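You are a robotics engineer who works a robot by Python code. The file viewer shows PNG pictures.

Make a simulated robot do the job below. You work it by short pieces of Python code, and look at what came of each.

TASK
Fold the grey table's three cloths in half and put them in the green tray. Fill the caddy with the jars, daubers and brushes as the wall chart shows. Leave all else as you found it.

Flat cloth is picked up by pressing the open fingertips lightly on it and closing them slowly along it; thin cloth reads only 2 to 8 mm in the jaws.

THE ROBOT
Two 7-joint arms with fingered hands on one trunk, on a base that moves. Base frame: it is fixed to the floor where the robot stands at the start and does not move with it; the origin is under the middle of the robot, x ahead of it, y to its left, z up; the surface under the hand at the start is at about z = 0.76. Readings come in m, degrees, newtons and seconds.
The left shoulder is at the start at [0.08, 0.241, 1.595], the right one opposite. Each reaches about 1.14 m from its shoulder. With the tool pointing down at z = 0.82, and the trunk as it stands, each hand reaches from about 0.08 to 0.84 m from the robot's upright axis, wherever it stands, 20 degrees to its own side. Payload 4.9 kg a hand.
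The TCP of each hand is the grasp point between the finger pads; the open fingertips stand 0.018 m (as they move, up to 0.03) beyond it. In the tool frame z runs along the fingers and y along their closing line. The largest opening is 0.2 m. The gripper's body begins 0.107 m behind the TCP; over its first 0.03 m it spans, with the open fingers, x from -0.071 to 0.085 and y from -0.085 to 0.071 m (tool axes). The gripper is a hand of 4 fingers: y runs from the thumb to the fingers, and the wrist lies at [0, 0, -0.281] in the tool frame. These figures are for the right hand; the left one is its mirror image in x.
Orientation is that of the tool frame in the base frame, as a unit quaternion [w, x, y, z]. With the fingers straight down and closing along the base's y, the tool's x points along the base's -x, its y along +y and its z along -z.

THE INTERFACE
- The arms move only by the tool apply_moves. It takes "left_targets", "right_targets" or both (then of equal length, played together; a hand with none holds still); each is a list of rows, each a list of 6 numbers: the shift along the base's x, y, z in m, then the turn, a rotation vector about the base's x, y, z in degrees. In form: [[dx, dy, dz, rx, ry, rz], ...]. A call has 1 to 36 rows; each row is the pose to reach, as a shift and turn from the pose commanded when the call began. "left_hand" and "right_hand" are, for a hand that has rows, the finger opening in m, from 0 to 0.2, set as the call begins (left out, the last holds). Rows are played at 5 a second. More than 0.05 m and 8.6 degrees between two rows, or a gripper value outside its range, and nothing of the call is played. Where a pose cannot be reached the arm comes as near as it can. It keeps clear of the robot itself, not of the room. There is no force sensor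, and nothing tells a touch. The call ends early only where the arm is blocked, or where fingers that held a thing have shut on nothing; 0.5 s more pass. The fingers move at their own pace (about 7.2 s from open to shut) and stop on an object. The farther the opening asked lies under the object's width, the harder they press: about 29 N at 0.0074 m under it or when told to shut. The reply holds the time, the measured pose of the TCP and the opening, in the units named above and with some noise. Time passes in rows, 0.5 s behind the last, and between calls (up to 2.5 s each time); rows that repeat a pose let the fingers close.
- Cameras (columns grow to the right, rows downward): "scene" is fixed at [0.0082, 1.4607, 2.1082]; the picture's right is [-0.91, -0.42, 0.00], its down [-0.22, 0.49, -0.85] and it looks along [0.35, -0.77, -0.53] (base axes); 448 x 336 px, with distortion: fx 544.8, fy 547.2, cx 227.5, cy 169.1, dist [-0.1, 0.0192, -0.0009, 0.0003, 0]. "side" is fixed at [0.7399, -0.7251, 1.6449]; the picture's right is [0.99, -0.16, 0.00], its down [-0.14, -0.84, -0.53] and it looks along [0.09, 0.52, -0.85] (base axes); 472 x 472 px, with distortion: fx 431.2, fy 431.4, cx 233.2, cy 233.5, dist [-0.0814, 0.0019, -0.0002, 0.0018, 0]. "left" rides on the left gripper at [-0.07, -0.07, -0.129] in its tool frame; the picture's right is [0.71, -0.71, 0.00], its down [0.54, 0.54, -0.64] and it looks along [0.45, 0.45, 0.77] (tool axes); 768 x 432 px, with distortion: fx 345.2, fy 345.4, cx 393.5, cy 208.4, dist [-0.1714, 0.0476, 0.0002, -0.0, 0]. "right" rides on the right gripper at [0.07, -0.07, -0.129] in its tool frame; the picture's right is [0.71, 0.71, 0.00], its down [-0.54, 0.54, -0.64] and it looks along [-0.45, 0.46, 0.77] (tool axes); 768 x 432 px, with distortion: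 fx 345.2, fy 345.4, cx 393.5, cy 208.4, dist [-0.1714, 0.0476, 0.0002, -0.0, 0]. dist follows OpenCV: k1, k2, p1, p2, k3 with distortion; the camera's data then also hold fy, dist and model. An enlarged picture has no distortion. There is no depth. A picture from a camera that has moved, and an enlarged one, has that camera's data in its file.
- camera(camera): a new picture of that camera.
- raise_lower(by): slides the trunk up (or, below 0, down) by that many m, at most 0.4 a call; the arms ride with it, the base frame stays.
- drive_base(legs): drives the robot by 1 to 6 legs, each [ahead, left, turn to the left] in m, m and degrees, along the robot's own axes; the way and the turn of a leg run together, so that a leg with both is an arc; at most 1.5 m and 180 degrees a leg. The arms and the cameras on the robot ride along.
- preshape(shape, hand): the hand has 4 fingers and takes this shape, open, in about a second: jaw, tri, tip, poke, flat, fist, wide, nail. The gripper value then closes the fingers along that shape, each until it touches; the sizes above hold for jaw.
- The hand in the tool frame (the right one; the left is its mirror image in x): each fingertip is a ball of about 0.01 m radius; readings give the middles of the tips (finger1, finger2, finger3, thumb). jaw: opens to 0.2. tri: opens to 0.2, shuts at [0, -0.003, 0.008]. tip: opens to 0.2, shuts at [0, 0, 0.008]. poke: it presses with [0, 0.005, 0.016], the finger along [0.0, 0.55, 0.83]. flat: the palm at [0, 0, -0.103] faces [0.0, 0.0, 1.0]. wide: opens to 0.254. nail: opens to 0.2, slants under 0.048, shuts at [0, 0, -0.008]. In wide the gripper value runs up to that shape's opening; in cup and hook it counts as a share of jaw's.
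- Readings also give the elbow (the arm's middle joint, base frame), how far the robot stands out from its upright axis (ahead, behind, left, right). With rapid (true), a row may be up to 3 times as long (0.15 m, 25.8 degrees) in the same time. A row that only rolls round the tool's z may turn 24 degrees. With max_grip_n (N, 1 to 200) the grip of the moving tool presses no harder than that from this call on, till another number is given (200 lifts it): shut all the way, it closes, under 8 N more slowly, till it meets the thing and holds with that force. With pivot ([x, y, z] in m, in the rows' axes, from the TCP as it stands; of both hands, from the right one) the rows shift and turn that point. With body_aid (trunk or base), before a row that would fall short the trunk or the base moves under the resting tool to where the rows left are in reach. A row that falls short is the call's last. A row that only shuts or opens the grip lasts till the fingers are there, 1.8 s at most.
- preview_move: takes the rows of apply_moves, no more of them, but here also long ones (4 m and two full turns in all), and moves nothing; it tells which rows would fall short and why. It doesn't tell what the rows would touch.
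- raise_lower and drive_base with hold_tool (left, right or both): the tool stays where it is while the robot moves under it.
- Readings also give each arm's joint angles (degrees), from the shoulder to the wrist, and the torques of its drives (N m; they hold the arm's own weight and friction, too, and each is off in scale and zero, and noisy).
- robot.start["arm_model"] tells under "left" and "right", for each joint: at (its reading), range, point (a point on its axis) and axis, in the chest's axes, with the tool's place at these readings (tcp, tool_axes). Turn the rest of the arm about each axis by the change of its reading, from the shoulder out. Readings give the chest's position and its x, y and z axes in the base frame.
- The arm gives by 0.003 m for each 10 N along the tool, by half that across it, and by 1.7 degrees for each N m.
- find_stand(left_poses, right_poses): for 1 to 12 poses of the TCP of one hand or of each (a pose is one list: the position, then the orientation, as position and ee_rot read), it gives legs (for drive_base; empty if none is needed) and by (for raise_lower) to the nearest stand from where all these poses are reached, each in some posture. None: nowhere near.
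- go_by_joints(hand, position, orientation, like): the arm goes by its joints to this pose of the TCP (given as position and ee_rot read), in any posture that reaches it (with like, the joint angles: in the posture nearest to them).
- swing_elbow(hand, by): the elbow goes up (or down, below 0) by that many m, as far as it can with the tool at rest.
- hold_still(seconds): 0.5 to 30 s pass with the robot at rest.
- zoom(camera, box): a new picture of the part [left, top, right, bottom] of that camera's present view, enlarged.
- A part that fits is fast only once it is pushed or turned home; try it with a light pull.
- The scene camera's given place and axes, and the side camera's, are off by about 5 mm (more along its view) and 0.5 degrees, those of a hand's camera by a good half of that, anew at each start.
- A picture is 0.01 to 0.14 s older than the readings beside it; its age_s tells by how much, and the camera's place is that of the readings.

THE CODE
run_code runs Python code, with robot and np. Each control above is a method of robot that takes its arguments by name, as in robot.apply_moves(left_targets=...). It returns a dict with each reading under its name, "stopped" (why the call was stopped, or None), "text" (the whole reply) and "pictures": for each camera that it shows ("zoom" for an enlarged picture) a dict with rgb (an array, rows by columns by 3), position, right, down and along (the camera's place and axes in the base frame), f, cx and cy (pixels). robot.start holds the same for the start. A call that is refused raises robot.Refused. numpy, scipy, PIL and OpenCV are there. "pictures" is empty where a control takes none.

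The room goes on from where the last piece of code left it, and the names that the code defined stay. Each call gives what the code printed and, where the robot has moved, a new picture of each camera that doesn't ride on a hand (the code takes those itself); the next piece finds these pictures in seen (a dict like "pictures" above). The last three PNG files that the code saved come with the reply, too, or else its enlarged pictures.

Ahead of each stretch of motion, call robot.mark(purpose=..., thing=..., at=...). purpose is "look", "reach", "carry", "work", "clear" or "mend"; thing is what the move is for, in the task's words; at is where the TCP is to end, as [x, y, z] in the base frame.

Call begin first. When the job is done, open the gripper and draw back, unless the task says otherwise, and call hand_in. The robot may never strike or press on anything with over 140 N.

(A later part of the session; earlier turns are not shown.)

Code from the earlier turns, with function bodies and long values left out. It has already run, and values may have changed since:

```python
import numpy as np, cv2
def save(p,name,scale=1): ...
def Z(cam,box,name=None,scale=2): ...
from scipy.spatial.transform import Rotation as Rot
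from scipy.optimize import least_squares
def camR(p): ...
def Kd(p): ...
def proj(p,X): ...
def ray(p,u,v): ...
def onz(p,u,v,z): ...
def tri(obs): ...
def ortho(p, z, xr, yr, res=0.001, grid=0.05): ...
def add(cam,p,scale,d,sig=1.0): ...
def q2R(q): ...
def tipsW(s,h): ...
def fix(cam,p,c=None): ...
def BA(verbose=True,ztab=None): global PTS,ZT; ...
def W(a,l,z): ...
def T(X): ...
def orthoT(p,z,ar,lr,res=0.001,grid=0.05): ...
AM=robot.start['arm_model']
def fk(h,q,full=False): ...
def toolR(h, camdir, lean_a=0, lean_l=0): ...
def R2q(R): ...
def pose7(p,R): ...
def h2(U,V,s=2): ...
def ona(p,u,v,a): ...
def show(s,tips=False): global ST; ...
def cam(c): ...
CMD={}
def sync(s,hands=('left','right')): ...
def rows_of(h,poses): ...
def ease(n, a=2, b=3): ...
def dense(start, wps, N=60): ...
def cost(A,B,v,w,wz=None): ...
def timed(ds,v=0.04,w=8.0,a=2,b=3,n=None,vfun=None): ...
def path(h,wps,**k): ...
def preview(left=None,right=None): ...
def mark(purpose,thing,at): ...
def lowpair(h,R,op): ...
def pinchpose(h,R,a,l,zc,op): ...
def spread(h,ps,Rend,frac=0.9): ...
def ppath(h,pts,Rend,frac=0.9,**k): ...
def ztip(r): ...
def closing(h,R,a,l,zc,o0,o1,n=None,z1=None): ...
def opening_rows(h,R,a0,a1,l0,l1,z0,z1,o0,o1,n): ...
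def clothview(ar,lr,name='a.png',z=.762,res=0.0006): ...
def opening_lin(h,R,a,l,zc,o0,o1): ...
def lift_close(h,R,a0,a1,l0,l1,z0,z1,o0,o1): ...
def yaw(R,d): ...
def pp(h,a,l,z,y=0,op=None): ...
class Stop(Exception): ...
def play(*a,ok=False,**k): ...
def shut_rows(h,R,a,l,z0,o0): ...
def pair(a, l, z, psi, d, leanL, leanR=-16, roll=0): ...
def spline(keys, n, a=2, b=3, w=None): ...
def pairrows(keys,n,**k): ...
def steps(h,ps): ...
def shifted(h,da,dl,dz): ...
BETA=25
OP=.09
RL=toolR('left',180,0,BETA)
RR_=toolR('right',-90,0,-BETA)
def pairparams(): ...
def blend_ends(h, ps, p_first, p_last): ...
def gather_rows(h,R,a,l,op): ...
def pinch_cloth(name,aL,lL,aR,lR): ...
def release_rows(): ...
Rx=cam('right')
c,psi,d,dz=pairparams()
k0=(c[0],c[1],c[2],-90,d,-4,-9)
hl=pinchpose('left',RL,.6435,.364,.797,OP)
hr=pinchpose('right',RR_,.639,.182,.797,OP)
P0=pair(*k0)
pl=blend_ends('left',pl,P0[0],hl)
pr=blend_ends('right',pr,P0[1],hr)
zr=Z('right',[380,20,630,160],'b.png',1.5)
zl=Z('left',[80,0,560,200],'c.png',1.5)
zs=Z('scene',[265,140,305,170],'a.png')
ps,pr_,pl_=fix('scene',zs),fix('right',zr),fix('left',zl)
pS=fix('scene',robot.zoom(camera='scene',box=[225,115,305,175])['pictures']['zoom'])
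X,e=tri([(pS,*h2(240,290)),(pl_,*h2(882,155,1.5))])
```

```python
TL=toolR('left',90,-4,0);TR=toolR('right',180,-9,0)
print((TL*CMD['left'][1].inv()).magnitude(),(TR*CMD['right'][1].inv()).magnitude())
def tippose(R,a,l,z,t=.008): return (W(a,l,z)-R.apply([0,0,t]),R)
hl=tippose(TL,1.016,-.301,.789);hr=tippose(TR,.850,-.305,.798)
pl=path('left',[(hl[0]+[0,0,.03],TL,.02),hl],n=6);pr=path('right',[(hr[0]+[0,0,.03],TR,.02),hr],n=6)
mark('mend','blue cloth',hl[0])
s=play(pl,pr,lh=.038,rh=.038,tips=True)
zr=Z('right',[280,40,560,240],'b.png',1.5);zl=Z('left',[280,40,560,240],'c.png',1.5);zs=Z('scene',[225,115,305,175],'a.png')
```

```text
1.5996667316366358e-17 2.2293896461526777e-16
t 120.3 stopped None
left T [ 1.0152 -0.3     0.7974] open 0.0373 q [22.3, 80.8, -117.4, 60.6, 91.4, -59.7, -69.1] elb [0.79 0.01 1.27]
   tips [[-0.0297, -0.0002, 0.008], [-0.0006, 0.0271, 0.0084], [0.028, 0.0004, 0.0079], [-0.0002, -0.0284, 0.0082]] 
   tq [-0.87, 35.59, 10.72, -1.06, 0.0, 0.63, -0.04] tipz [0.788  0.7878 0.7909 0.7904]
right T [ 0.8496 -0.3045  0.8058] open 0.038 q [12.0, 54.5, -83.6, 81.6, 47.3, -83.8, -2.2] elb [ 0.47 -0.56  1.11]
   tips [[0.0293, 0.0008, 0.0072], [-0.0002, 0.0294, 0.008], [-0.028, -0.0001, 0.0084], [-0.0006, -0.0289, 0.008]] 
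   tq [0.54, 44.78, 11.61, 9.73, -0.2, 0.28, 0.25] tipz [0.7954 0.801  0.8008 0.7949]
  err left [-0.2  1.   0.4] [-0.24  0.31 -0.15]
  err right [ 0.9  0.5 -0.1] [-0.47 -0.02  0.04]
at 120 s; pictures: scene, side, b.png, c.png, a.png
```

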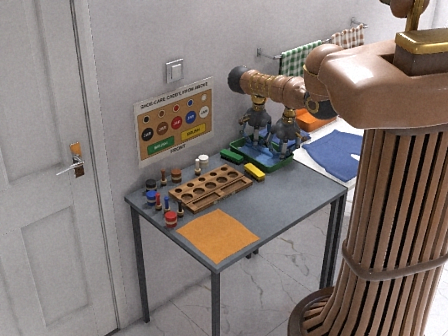

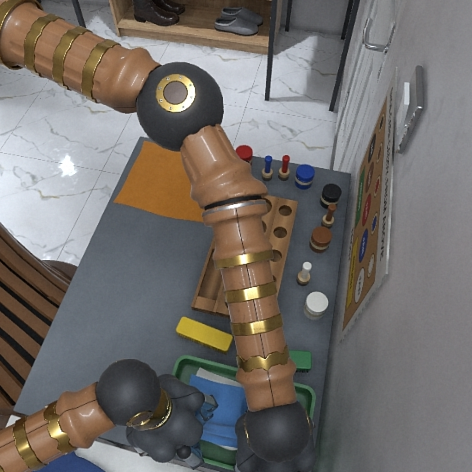

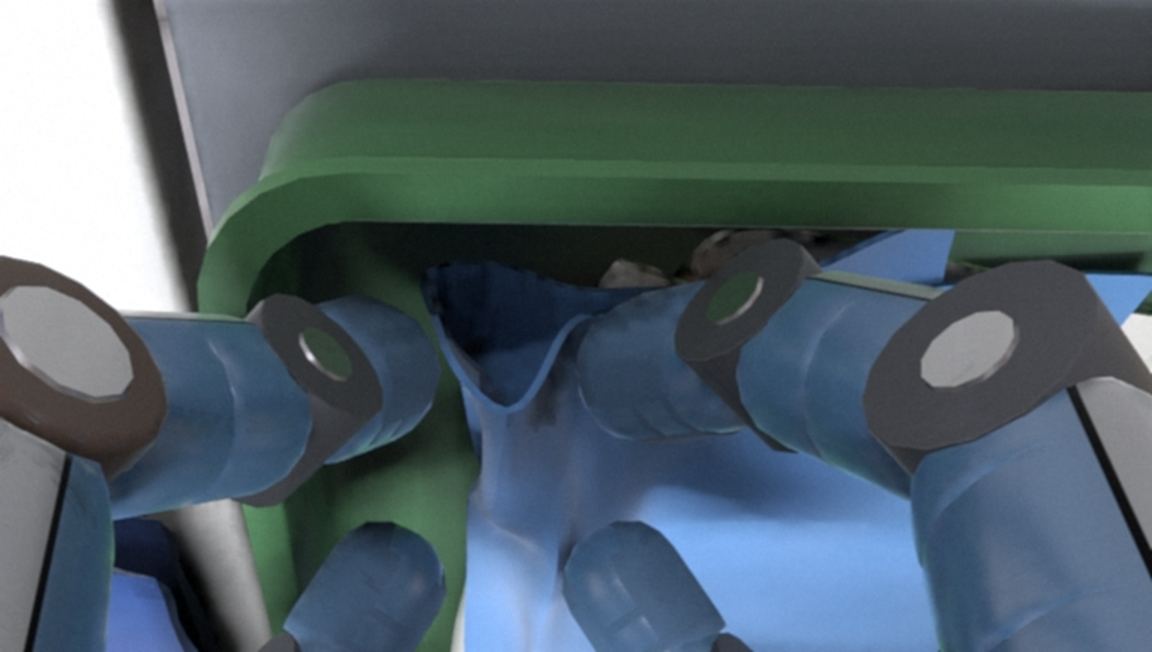

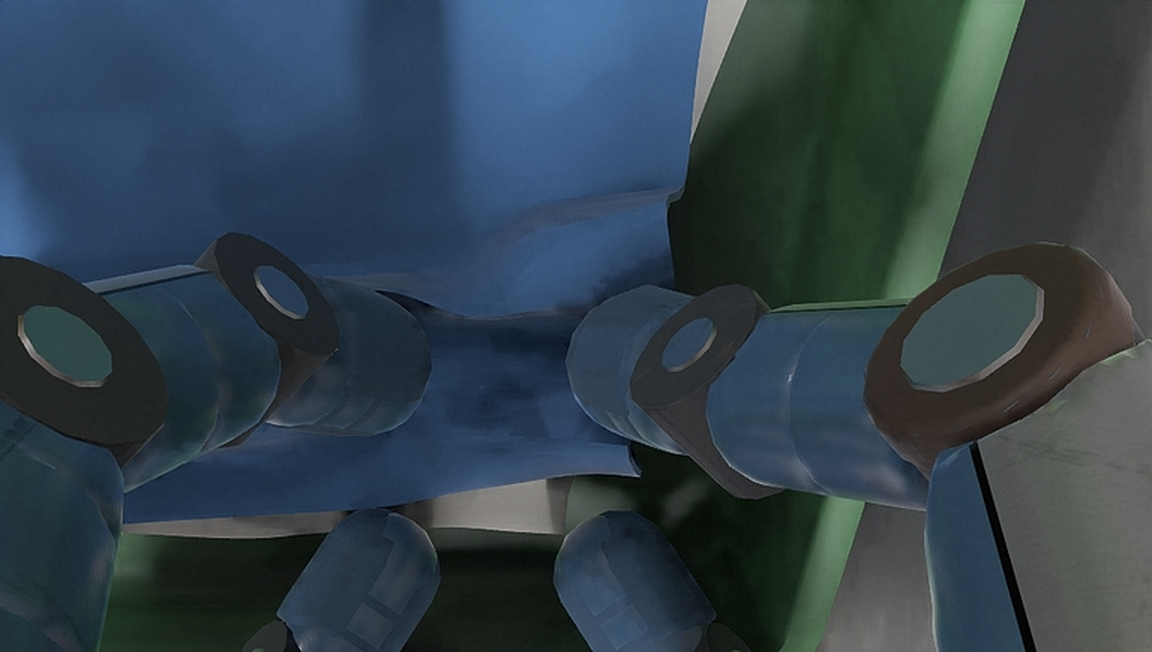

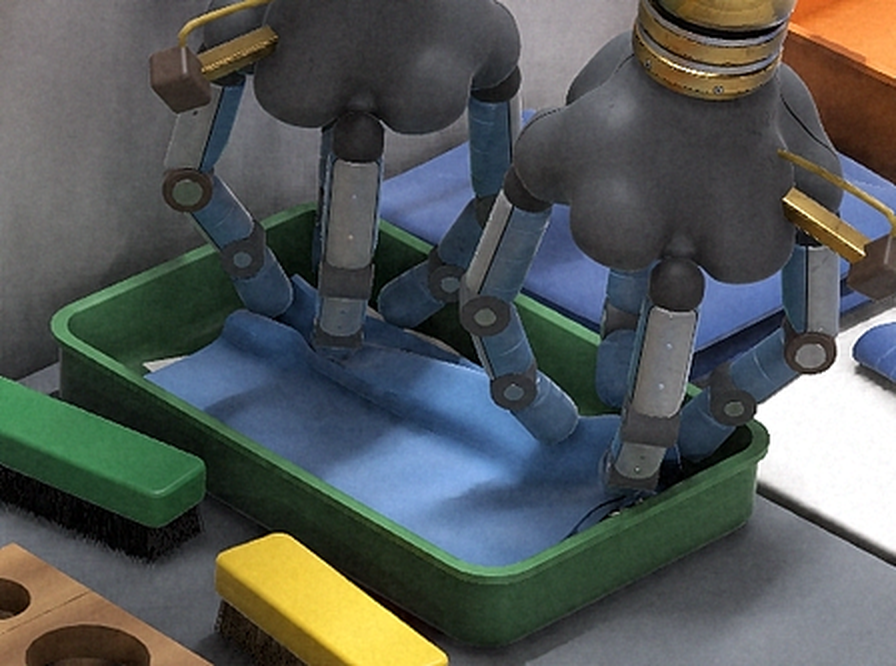

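```python
pl=[shifted('left',0,0,-.003*min(1,(i+1)/4)) for i in range(8)];pr=[shifted('right',0,0,-.005*min(1,(i+1)/4)) for i in range(8)]
mark('mend','blue cloth',pl[-1][0])
s=play(pl,pr,lh=0,rh=0,tips=True,ok=True)
pl=path('left',[tippose(TL,1.016,-.295,.822)],n=4,a=3,b=1);pr=path('right',[tippose(TR,.851,-.297,.824)],n=4,a=3,b=1)
mark('mend','blue cloth',pl[-1][0])
s=play(pl,pr,tips=True,ok=True)
zr=Z('right',[280,20,640,240],'b.png',1.5);zl=Z('left',[200,0,560,240],'c.png',1.5);zs=Z('scene',[225,115,305,175],'a.png')
```

```text
t 122.4 stopped None
left T [ 1.015  -0.3008  0.7941] open 0.0 q [22.1, 80.5, -117.4, 60.2, 91.2, -59.6, -69.1] elb [0.79 0.01 1.27]
   tips [[-0.0099, -0.0031, 0.0126], [-0.0004, 0.0032, 0.0106], [0.0118, -0.0004, 0.0138], [-0.0005, -0.0108, 0.0093]] 
   tq [0.24, 36.84, 10.41, -2.51, -0.4, 0.2, -0.11] tipz [0.7812 0.7834 0.7809 0.7853]
right T [ 0.8495 -0.3045  0.8014] open 0.0 q [12.0, 54.3, -83.7, 81.3, 47.1, -83.4, -2.3] elb [ 0.47 -0.55  1.11]
   tips [[0.0137, 0.0024, 0.0097], [0.0022, 0.0092, 0.0108], [-0.0098, 0.0007, 0.0131], [-0.0002, -0.0087, 0.0115]] 
   tq [-0.01, 43.66, 11.31, 9.94, 0.22, -0.17, 0.16] tipz [0.7905 0.7915 0.7897 0.7891]
  err left [-0.4  0.2  0.1] [-0.16  0.18 -0.05]
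  err right [0.8 0.5 0.5] [-0.37 -0.16 -0.11]
t 124.0 stopped None
left T [ 1.0151 -0.2939  0.8304] open 0.0 q [24.3, 84.1, -117.4, 65.1, 92.1, -60.9, -67.4] elb [0.8  0.03 1.3 ]
   tips [[-0.0095, -0.0019, 0.0129], [0.0003, 0.0036, 0.0113], [0.0108, -0.001, 0.0142], [-0.0003, -0.0098, 0.0105]] 
   tq [-0.66, 36.25, 11.76, -2.07, -0.09, 0.15, -0.13] tipz [0.8172 0.819  0.8168 0.8204]
right T [ 0.8504 -0.2971  0.8317] open 0.0 q [11.5, 55.7, -82.3, 83.5, 48.2, -86.2, -1.0] elb [ 0.48 -0.56  1.12]
   tips [[0.0138, 0.004, 0.0084], [0.0018, 0.0089, 0.0111], [-0.0092, 0.0036, 0.0117], [0.0003, -0.0072, 0.0108]] 
   tq [-0.49, 44.51, 12.47, 9.27, 0.03, 0.27, 0.11] tipz [0.8222 0.8215 0.8216 0.8202]
  err left [-0.3  1.1  0.4] [-0.04  0.15 -0.05]
  err right [ 0.7 -0.1 -0.2] [-0.47 -0.02  0.04]
at 126 s; pictures: scene, side, b.png, c.png, a.png
```

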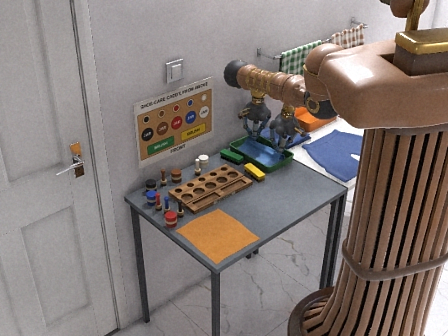

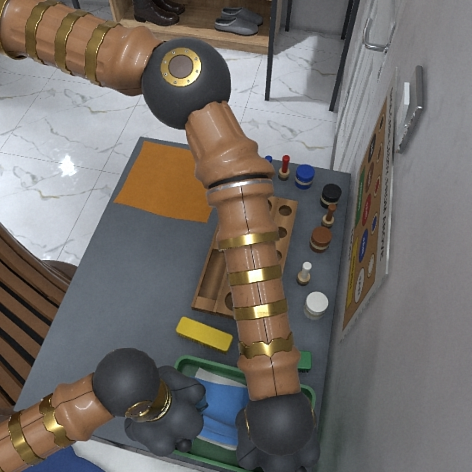

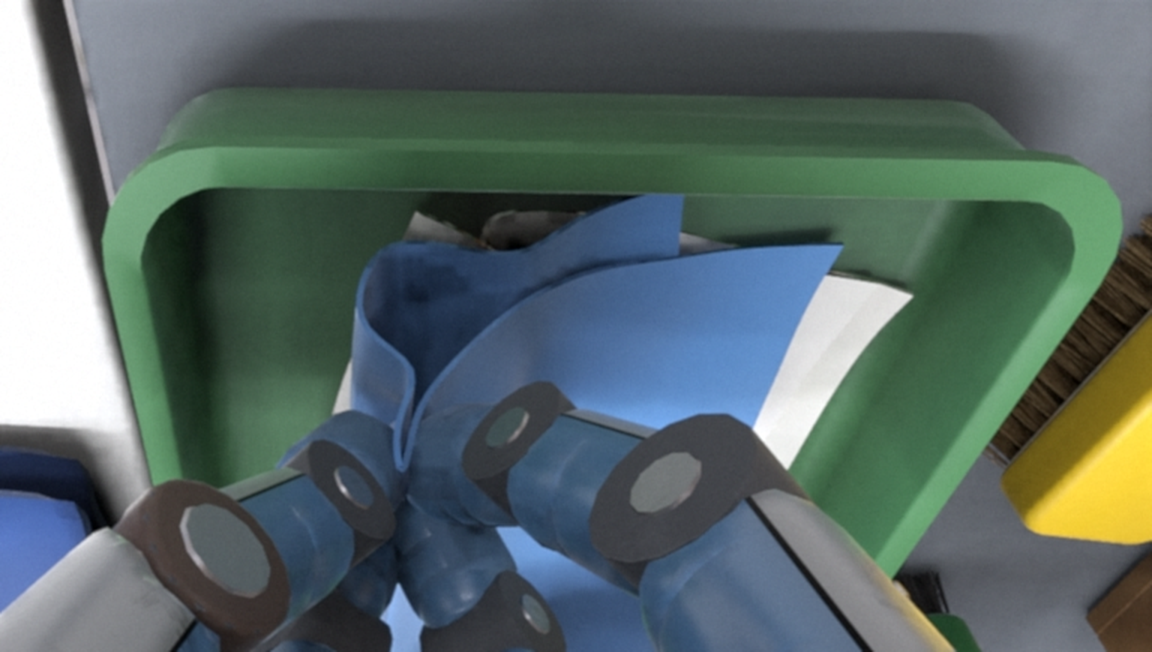

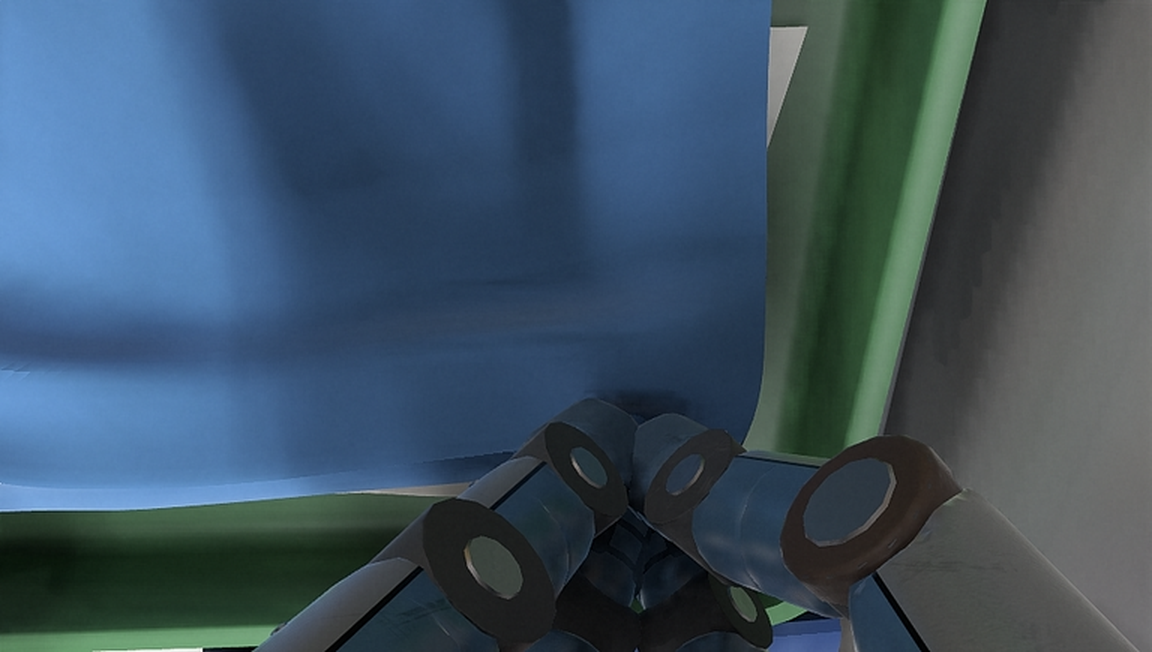

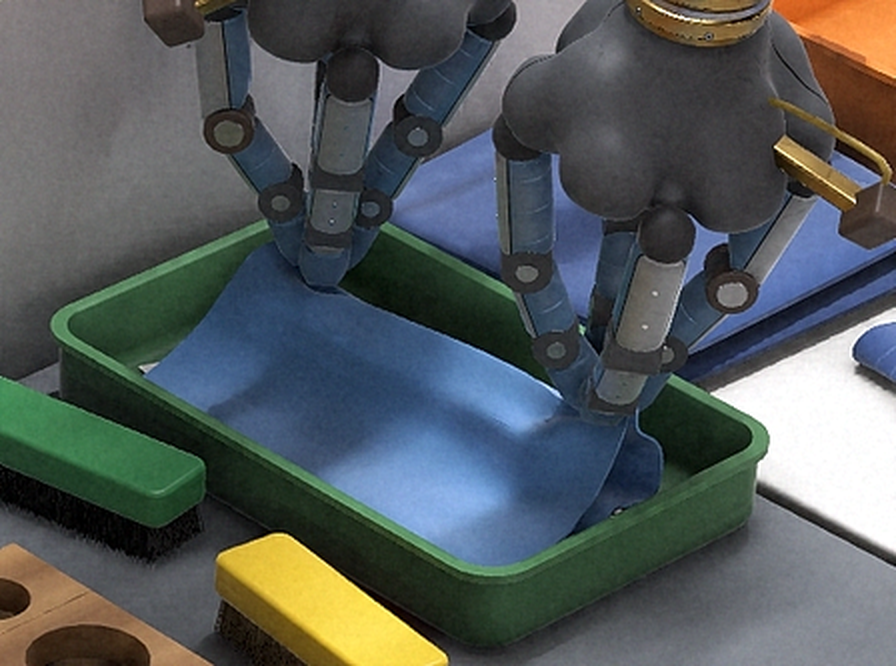

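```python
TIP={h:np.array([0,0,.011]) for h in ('left','right')}
c,psi,d,dz=pairparams();print(c,psi,d,dz)
D=d-.001;A1=.935
k0=(c[0],c[1],c[2],-90,d,-4,-9)
k1=(A1,-.190,.893,-90,D,-4,-9)
pl,pr=pairrows([k0,(A1,-.25,.868,-90,D,-4,-9),k1],8,a=2,b=4)
P0=pair(*k0);pl=blend_ends('left',pl,P0[0],pl[-1]);pr=blend_ends('right',pr,P0[1],pr[-1])
mark('mend','blue cloth',pl[-1][0])
s=play(pl,pr)
zr=Z('right',[200,0,600,260],'b.png',1.5);zl=Z('left',[100,0,560,260],'c.png',1.5);zs=Z('scene',[215,115,295,175],'a.png')
```

```text
[ 0.93383929 -0.296       0.82002212] -89.30444364848343 0.08237605296183532 -0.002029627128994016
t 129.2 stopped None
left T [ 1.015  -0.1897  0.9044] open 0.0 q [38.2, 92.8, -117.1, 81.9, 93.0, -61.9, -66.9] elb [0.8  0.14 1.37]
right T [ 0.8527 -0.1896  0.9039] open 0.0 q [0.1, 60.7, -78.0, 83.8, 51.5, -92.1, 8.0] elb [ 0.53 -0.5   1.15]
  err left [-0.6  0.3  0.4] [-0.16  0.18 -0.05]
  err right [0.8 0.4 0. ] [-0.46 -0.02 -0.12]
at 132 s; pictures: scene, side, b.png, c.png, a.png
```

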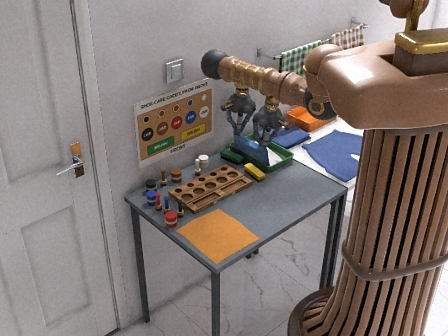

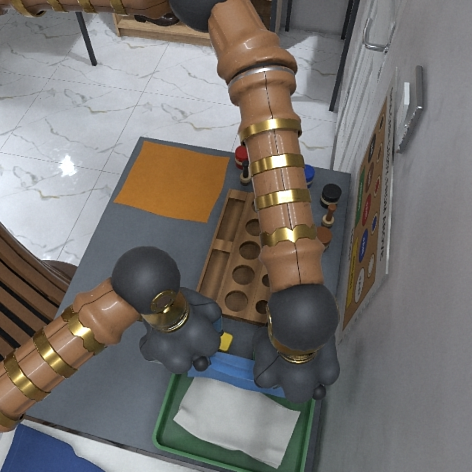

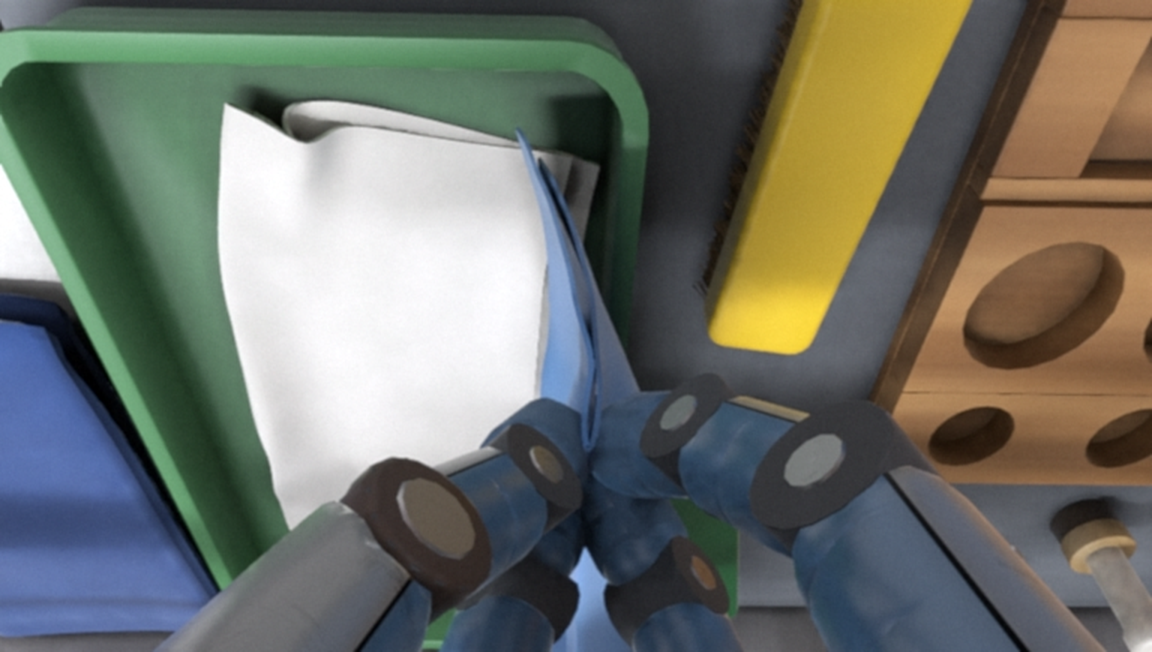

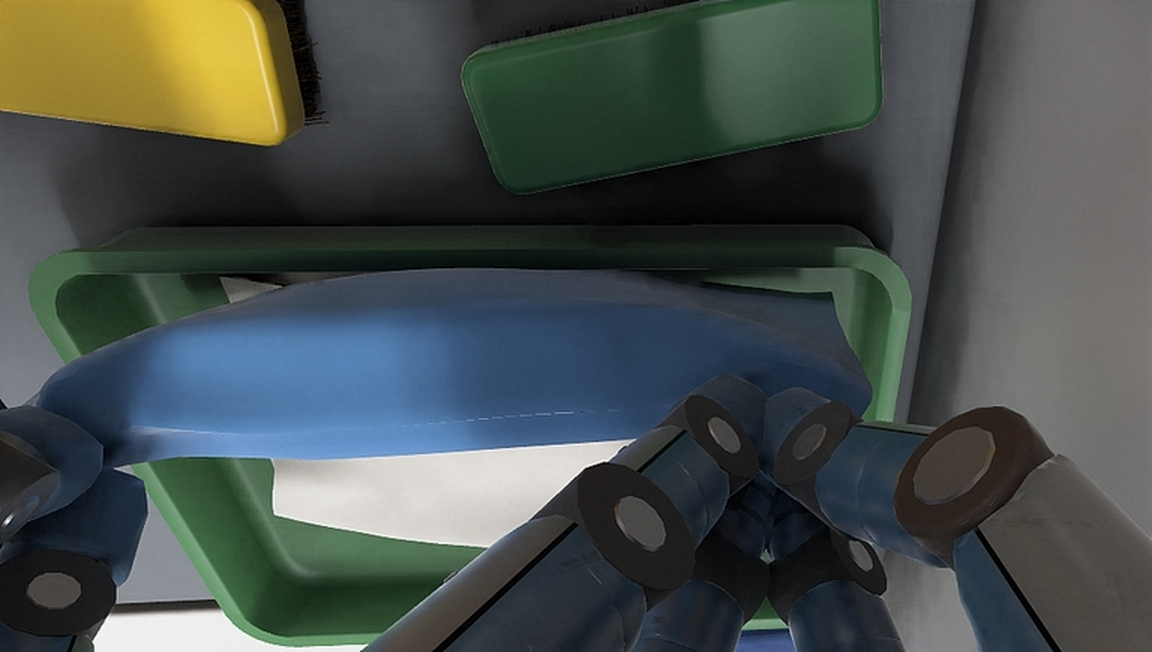

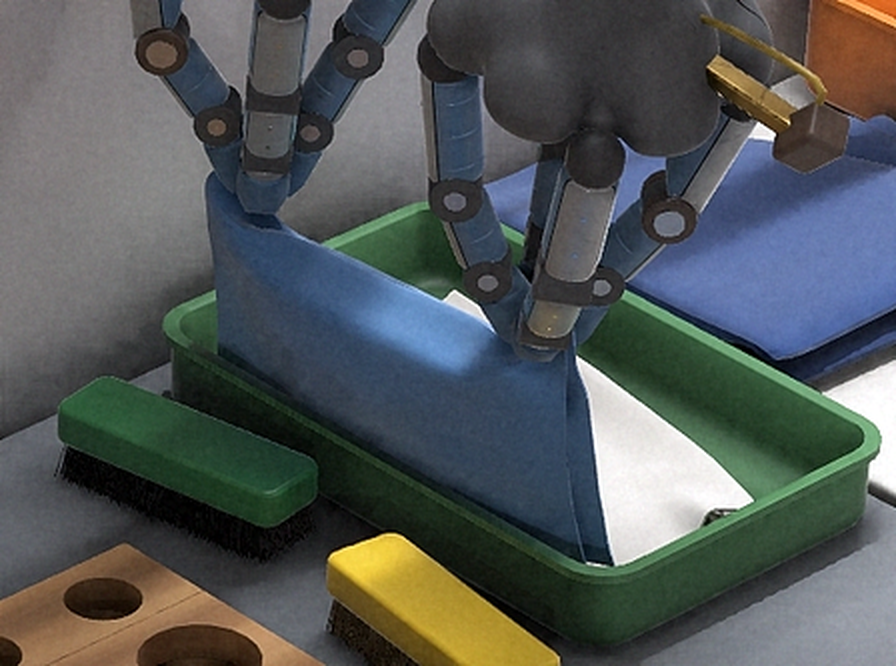

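```python
def laykeys(k,D,dz=0,l0=-.190):
    return [k]+[(k[0],l0+dl,z+dz,-90,D,-4,-9) for dl,z in ((-.008,.881),(-.028,.871),(-.062,.851),(-.091,.824),(-.108,.801),(-.116,.791))]
pl,pr=pairrows(laykeys(k1,D),14,a=2,b=4)
print(steps('left',pl),steps('right',pr))
mark('mend','blue cloth',pl[-1][0])
s=play(pl,pr)
zr=Z('right',[280,20,680,260],'b.png',1.5);zl=Z('left',[100,0,560,260],'c.png',1.5);zs=Z('scene',[225,115,305,175],'a.png')
```

```text
(np.float64(0.015), np.float64(0.0)) (np.float64(0.015), np.float64(0.0))
t 135.7 stopped None
left T [ 1.0153 -0.3062  0.8023] open 0.0 q [21.6, 81.4, -117.8, 60.3, 92.2, -59.8, -68.8] elb [0.79 0.01 1.28]
right T [ 0.8526 -0.3056  0.8019] open 0.0 q [11.7, 54.3, -83.2, 80.7, 47.1, -83.4, -2.7] elb [ 0.47 -0.55  1.11]
  err left [-0.3 -0.2  0.3] [-0.04  0.15 -0.05]
  err right [0.7 0.4 0. ] [-0.47 -0.02  0.04]
at 136 s; pictures: scene, side, b.png, c.png, a.png
```

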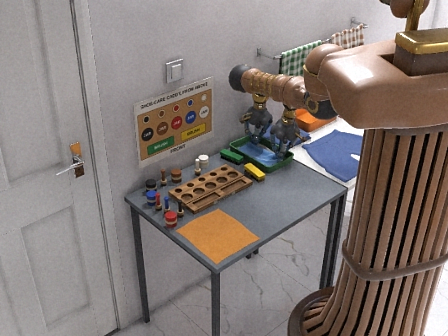

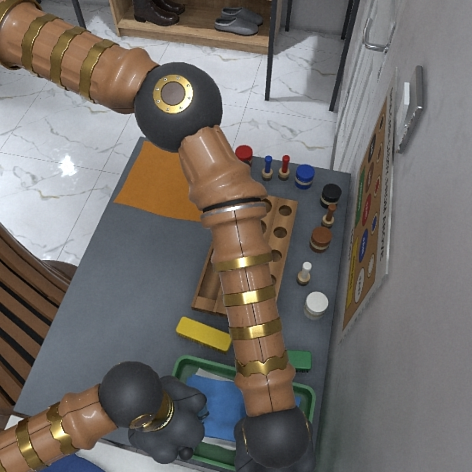

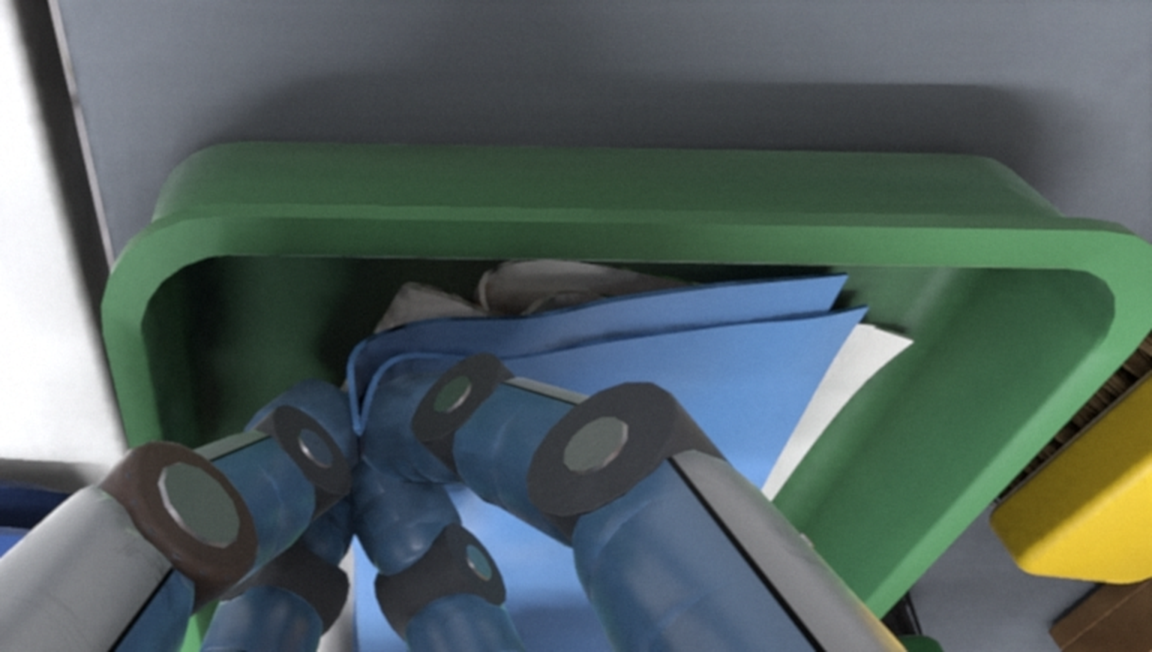

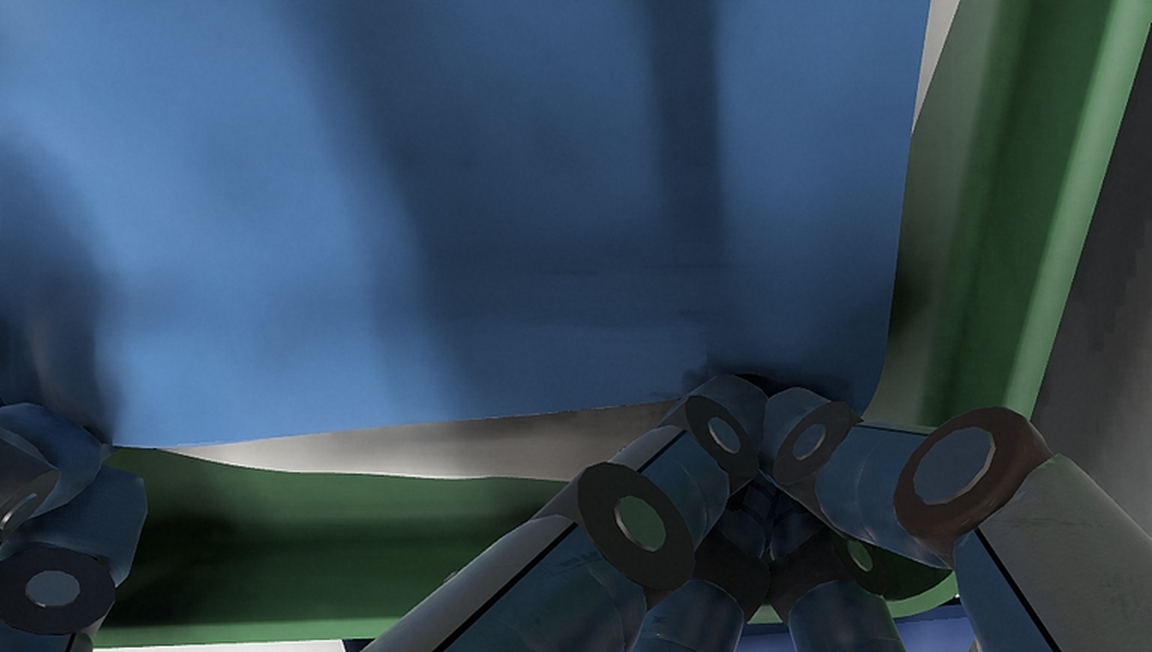

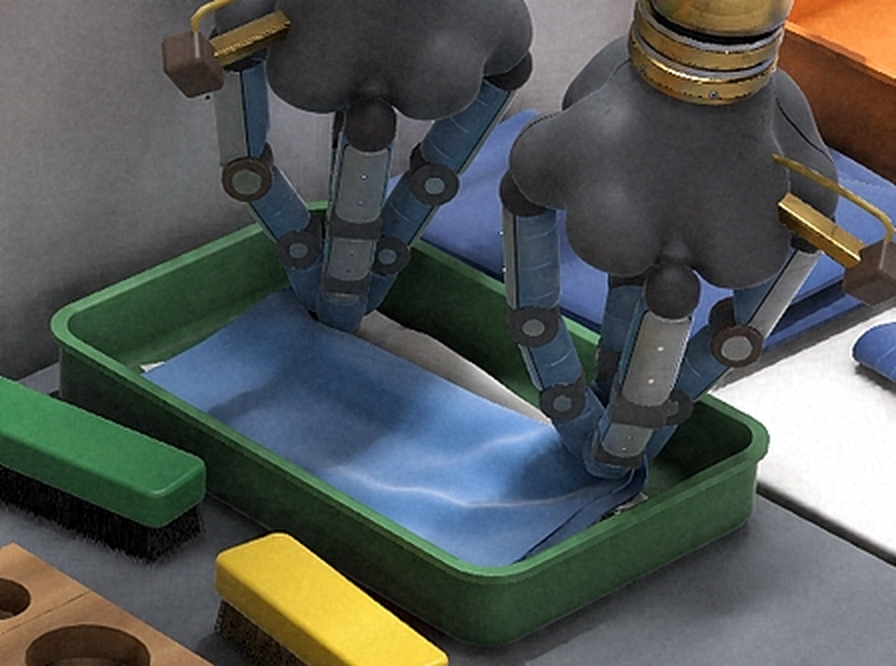

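```python
def release_rows():
    B=[(.001,.000),(.002,.000),(.003,.001),(.003,.002),(.002,.004),(-.001,.008),(-.006,.014),(-.012,.025),(-.015,.04),(-.015,.055)]
    return [shifted('left',-.002*min(1,i/3),*b) for i,b in enumerate(B)],[shifted('right',.003*min(1,i/3),*b) for i,b in enumerate(B)]
pl,pr=release_rows()
mark('clear','blue cloth',pl[-1][0])
s=play(pl,pr,lh=.028,rh=.028)
zr=Z('right',[330,0,700,300],'b.png',1.5);zs=Z('scene',[225,115,305,175],'c.png')
TIP={h:np.array([0,0,.008]) for h in ('left','right')}
c,psi,d,dz=pairparams();print(c,psi,d,dz)
k0=(c[0],c[1],c[2],-90,d,-4,-9)
for bl,br,cd in ((25,25,180),(18,30,180),(14,34,180)):
    RL=toolR('left',180,0,bl);RR_=toolR('right',-90,0,-br)
    hl=pinchpose('left',RL,.6435,.364,.797,OP);hr=pinchpose('right',RR_,.639,.182,.797,OP)
    pl,pr=pairrows([k0,(.86,-.22,.885,-72,.078,2,-14),(.69,.12,.88,-15,.068,bl-4,-br+2),(.641,.273,.8135,0,.057,bl,-br)],24,b=4)
    P0=pair(*k0)
    pl=blend_ends('left',pl,P0[0],hl);pr=blend_ends('right',pr,P0[1],hr)
    pl+=[pinchpose('left',RL,.6435,.364,.766,o) for o in (.09,.05,.01)];pr+=[pinchpose('right',RR_,.639,.182,.766,o) for o in (.09,.05,.01)]
    pl+=[(pl[-1][0]+[0,0,z],RL) for z in (.04,.08,.12)];pr+=[(pr[-1][0]+[0,0,z],RR_) for z in (.04,.08,.12)]
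    print(bl,br,robot.preview_move(left_targets=rows_of('left',pl),right_targets=rows_of('right',pr))['text'].split('left fingertips')[0])
```

```text
t 138.8 stopped None
left T [ 1.0134 -0.3206  0.8566] open 0.0281 q [21.9, 85.8, -116.2, 64.1, 93.8, -62.8, -66.9] elb [0.8  0.01 1.31]
right T [ 0.8555 -0.3209  0.8575] open 0.0295 q [13.6, 57.6, -81.6, 85.1, 50.1, -87.8, -2.3] elb [ 0.48 -0.57  1.13]
  err left [-0.2  0.4 -0.4] [-0.04  0.15 -0.05]
  err right [0.6 0.1 0.6] [-0.37 -0.16 -0.11]
[ 0.93516071 -0.321       0.84897788] -89.99999999999994 0.07900606994877961 2.9627128994014207e-05
25 25 left hand would fall short: row 23, 24, 25, 26, 27, 28, 29, 30 (row 23: joint 1, 3 at its end (1 is at the shoulder); short by 0.015 m and 1.0 degrees; another posture of the arm reaches the last pose; with body_aid the robot looks for a place from which the rows are in reach)

18 30 left hand would fall short: row 24, 25, 26, 27, 28, 29, 30 (row 24: joint 1, 3 at its end (1 is at the shoulder); short by 0.006 m and 1.0 degrees; another posture of the arm reaches the last pose; with body_aid the robot looks for a place from which the rows are in reach)

14 34 left hand would fall short: row 26, 27, 28 (row 26: joint 1, 3 at its end (1 is at the shoulder); short by 0.015 m and 0.0 degrees; another posture of the arm reaches the last pose; with body_aid the robot looks for a place from which the rows are in reach)
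at 139 s; pictures: scene, side, b.png, c.png
```

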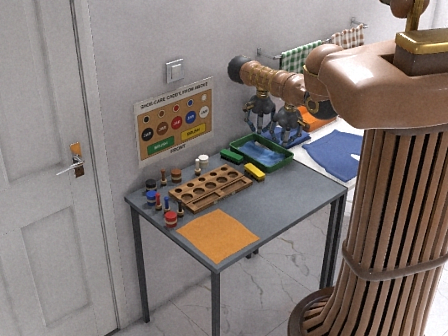

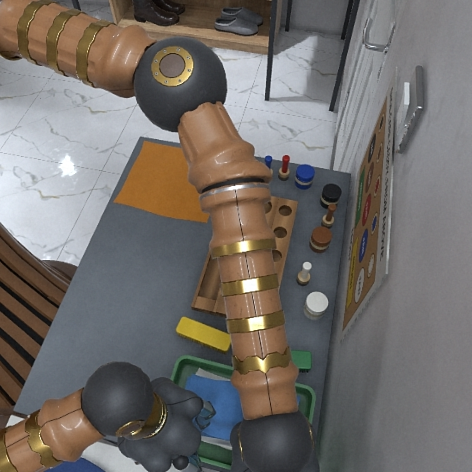

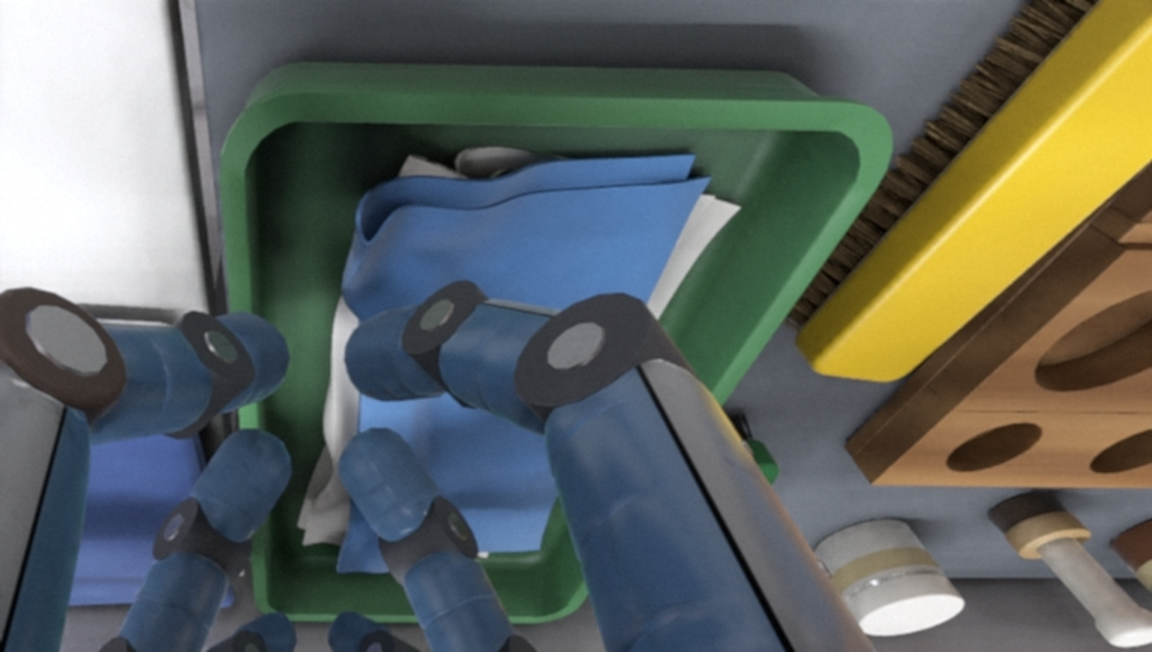

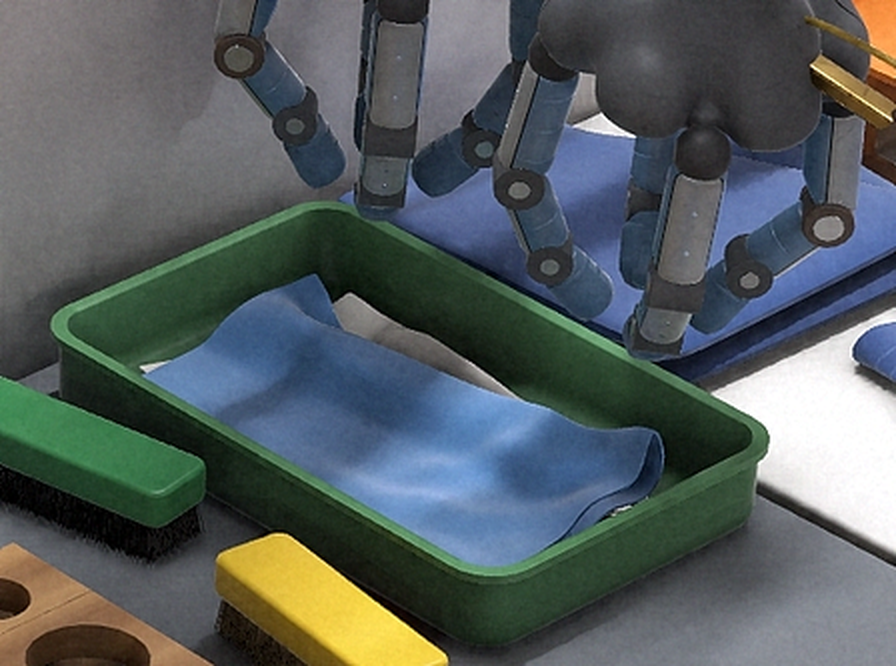

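```python
def chest(s,dturn=0,dz=0,dxy=(0,0)):
    Rc=np.array(s['chest axes']).T; pc=np.array(s['chest position'])
    U,_,Vt=np.linalg.svd(Rc);Rc=U@Vt
    return Rot.from_rotvec([0,0,np.radians(dturn)]).as_matrix()@Rc,pc+W(dxy[0],dxy[1],dz)
def ik(h,pose,ch,q0,elbz=None):
    Rc,pc=ch;rg=np.array(AM[h]['range'])
    def f(q):
        p,Rm,pts=fk(h,q);r=list((Rc@p+pc-pose[0])*100)+list((Rot.from_matrix(Rc@Rm)*pose[1].inv()).as_rotvec()*20)
        r+=list((q-q0)*0.0005)
        if elbz is not None: r.append(((Rc@pts[3]+pc)[2]-elbz)*20)
        return r
    s=least_squares(f,np.clip(q0,rg[:,0]+.1,rg[:,1]-.1),bounds=(rg[:,0],rg[:,1]))
    return s.x,np.linalg.norm(s.fun[:3])/100,T(Rc@fk(h,s.x)[2][3]+pc)
p,Rm,pts=fk('left',ST['left_joint angles']);ch=chest(ST);print(ch[0]@p+ch[1]-ST['left_position'])
RL=toolR('left',180,0,BETA);RR_=toolR('right',-90,0,-BETA)
tgt=pinchpose('left',RL,.6435,.364,.766,.01)
for dt in (0,10):
  for ez in (1.0,1.05,1.1,1.15,1.2,1.25,1.3):
    q,e,el=ik('left',tgt,chest(ST,dt),np.array([90,60,-120,120,40,-50,30.]),ez);print(dt,ez,q.round(0),round(e,4),el.round(2))
for ez in (1.1,1.15,1.2,1.25):
    q,e,el=ik('left',CMD['left'],ch,np.array(ST['left_joint angles']),ez);print('now',ez,q.round(0),round(e,4),el.round(2))
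```

```text
[-0.00176614  0.00311659  0.00318201]
0 1.0 [ 107.   94. -147.   98.  131.  -39.  -67.] 0.0168 [0.44 0.51 1.36]
0 1.05 [ 107.   95. -147.   99.  131.  -38.  -67.] 0.0147 [0.44 0.51 1.36]
0 1.1 [ 107.   95. -147.  100.  131.  -37.  -67.] 0.0131 [0.44 0.51 1.37]
0 1.15 [ 107.   95. -147.  100.  130.  -37.  -66.] 0.0116 [0.44 0.51 1.37]
0 1.2 [ 107.   96. -147.  101.  130.  -36.  -65.] 0.0101 [0.44 0.51 1.37]
0 1.25 [ 107.   96. -147.  101.  129.  -36.  -64.] 0.0089 [0.44 0.51 1.38]
0 1.3 [ 107.   96. -147.  102.  128.  -36.  -64.] 0.0079 [0.44 0.51 1.38]
10 1.0 [ 107.   79. -125.   98.  102.  -60.  -47.] 0.0159 [0.34 0.53 1.25]
10 1.05 [ 107.   80. -127.  100.  103.  -57.  -47.] 0.013 [0.34 0.53 1.26]
10 1.1 [ 107.   82. -128.  101.  104.  -55.  -47.] 0.0104 [0.34 0.54 1.27]
10 1.15 [ 107.   83. -130.  101.  104.  -52.  -47.] 0.0078 [0.34 0.54 1.28]
10 1.2 [ 107.   84. -131.  102.  105.  -50.  -48.] 0.0052 [0.34 0.54 1.29]
10 1.25 [ 107.   85. -132.  103.  106.  -48.  -48.] 0.0027 [0.34 0.54 1.3 ]
10 1.3 [ 107.   86. -132.  104.  106.  -47.  -48.] 0.0003 [0.34 0.54 1.31]
now 1.1 [ 16.  51. -47.  62.  32. -97. -85.] 0.0 [ 0.71 -0.02  1.1 ]
now 1.15 [ 23.  60. -70.  62.  51. -89. -76.] 0.0 [0.75 0.02 1.15]
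now 1.2 [ 25.  68. -86.  62.  65. -82. -71.] 0.0 [0.78 0.03 1.2 ]
now 1.25 [  24.   76. -100.   62.   78.  -73.  -68.] 0.0 [0.79 0.02 1.25]
at 139 s; pictures: none, as the robot has not moved
```

```python
rng=np.random.default_rng(0)
def margin(h,q):
    rg=np.array(AM[h]['range']);return np.minimum(q-rg[:,0],rg[:,1]-q).min()
for dt,dz in ((0,0),(0,.1),(0,.2),(10,0),(20,0)):
    sols=[]
    for ez in (.95,1.0,1.05,1.1,1.2,1.3,1.35,1.4):
        for seed in ([90,40,-40,100,20,-90,0],[100,90,-140,100,100,-40,-40]):
            q,e,el=ik('left',tgt,chest(ST,dt,dz),np.array(seed,float),ez+dz/2)
            if e<0.001: sols.append((round(margin('left',q),1),q.round(0).tolist(),el.round(2).tolist()))
    sols.sort(reverse=True);print(dt,dz,sols[:3])
```

```text
0 0 [(np.float64(19.1), [-37.0, -46.0, 79.0, 104.0, 70.0, -96.0, -54.0], [0.24, 0.37, 1.05]), (np.float64(10.5), [-39.0, -55.0, 73.0, 104.0, 77.0, -86.0, -51.0], [0.24, 0.41, 1.1]), (np.float64(8.6), [-34.0, -36.0, 86.0, 104.0, 61.0, -106.0, -59.0], [0.26, 0.32, 1.0])]
0 0.1 []
0 0.2 [(np.float64(11.6), [80.0, 6.0, -0.0, 77.0, 15.0, -103.0, -99.0], [0.41, 0.14, 1.12]), (np.float64(11.6), [79.0, 6.0, 1.0, 77.0, 14.0, -103.0, -99.0], [0.41, 0.14, 1.12]), (np.float64(0.0), [107.0, 8.0, -32.0, 76.0, 20.0, -102.0, -96.0], [0.39, 0.16, 1.12])]
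10 0 [(np.float64(6.4), [101.0, 92.0, -140.0, 104.0, 117.0, -38.0, -53.0], [0.39, 0.54, 1.35]), (np.float64(0.0), [107.0, 86.0, -132.0, 104.0, 106.0, -47.0, -48.0], [0.34, 0.54, 1.31]), (np.float64(0.0), [95.0, 97.0, -147.0, 104.0, 129.0, -31.0, -61.0], [0.43, 0.53, 1.38])]
20 0 [(np.float64(14.8), [92.0, 85.0, -131.0, 102.0, 107.0, -46.0, -45.0], [0.34, 0.56, 1.3]), (np.float64(14.8), [92.0, 85.0, -131.0, 102.0, 107.0, -46.0, -45.0], [0.34, 0.56, 1.3]), (np.float64(7.0), [85.0, 92.0, -140.0, 102.0, 119.0, -36.0, -51.0], [0.39, 0.55, 1.35])]
at 139 s; pictures: none, as the robot has not moved
```

```python
BL,BR=23,27
RL=toolR('left',180,0,BL);RR_=toolR('right',-90,0,-BR)
bx=np.array(ST['robot x, y, heading'][:2]+[0]);Rb=Rot.from_rotvec([0,0,np.radians(-12)])
def back(ps): return (bx+Rb.apply(ps[0]-bx),Rb*ps[1])
hl=back(pinchpose('left',RL,.6435,.363,.808,OP));hr=back(pinchpose('right',RR_,.639,.182,.808,OP))
cm=T((hl[0]+hr[0])/2);print(cm)
pl,pr=pairrows([k0,(.87,-.23,.885,-76,.079,2,-14),(.745,.07,.885,-25,.069,BL-4,-BR+2),(cm[0],cm[1],cm[2]-.007,-12,.057,BL,-BR)],21,b=4)
P0=pair(*k0)
pl=blend_ends('left',pl,P0[0],hl);pr=blend_ends('right',pr,P0[1],hr)
print(steps('left',pl),steps('right',pr),(pl[-1][1]*hl[1].inv()).magnitude())
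ext=[back(pinchpose('left',RL,.6435,.363,.766,o)) for o in (.09,.05,.01)];exr=[back(pinchpose('right',RR_,.639,.182,.766,o)) for o in (.09,.05,.01)]
r=preview(pl+ext,pr+exr);assert 'every row is in reach' in r['text']
mark('reach','orange cloth',pl[-1][0])
s=play(pl,pr,lh=OP,rh=OP)
mark('reach','orange cloth',pinchpose('left',RL,.6435,.363,.808,OP)[0])
s=robot.drive_base(legs=[[0,0,12]]);show(s);sync(s);print(s['robot x, y, heading'])
V=clothview((0.49,0.80),(0.12,0.42))
zT3=Z('side',[145,300,317,472],'b.png')
```

```text
[0.71145988 0.16846044 0.83167203]
(np.float64(0.038), np.float64(5.3)) (np.float64(0.033), np.float64(5.1)) 0.0
every row is in reach
left fingertips at the last pose, as now bent (base frame): [[0.746, -0.06, 0.777], [0.774, -0.08, 0.777], [0.792, -0.054, 0.764], [0.764, -0.035, 0.764]]
right fingertips at the last pose, as now bent (base frame): [[0.651, -0.19, 0.763], [0.668, -0.165, 0.779], [0.696, -0.185, 0.779], [0.678, -0.209, 0.763]]
t 143.5 stopped None
left T [0.7248 0.2258 0.8308] open 0.0895 q [104.4, 91.9, -130.3, 113.8, 102.0, -45.5, -37.0] elb [0.47 0.5  1.35]
right T [0.6976 0.1115 0.833 ] open 0.0898 q [-12.8, 56.4, -89.4, 87.1, 57.6, -61.6, -48.3] elb [ 0.53 -0.41  1.12]
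  err left [-1.   0.4  0.2] [-0.09  0.04 -0.17]
  err right [ 0.5 -0.   0.2] [ 0.18 -0.04  0.04]
t 144.7 stopped None
left T [0.6426 0.3302 0.8311] open 0.0895 q [104.3, 91.9, -130.3, 113.9, 102.0, -45.5, -36.9] elb [0.33 0.55 1.35]
right T [0.6394 0.2134 0.8329] open 0.0898 q [-12.8, 56.3, -89.4, 87.1, 57.6, -61.6, -48.3] elb [ 0.58 -0.33  1.12]
[0.1222, -0.1776, -35.9]
at 145 s; pictures: scene, side, a.png, b.png
```

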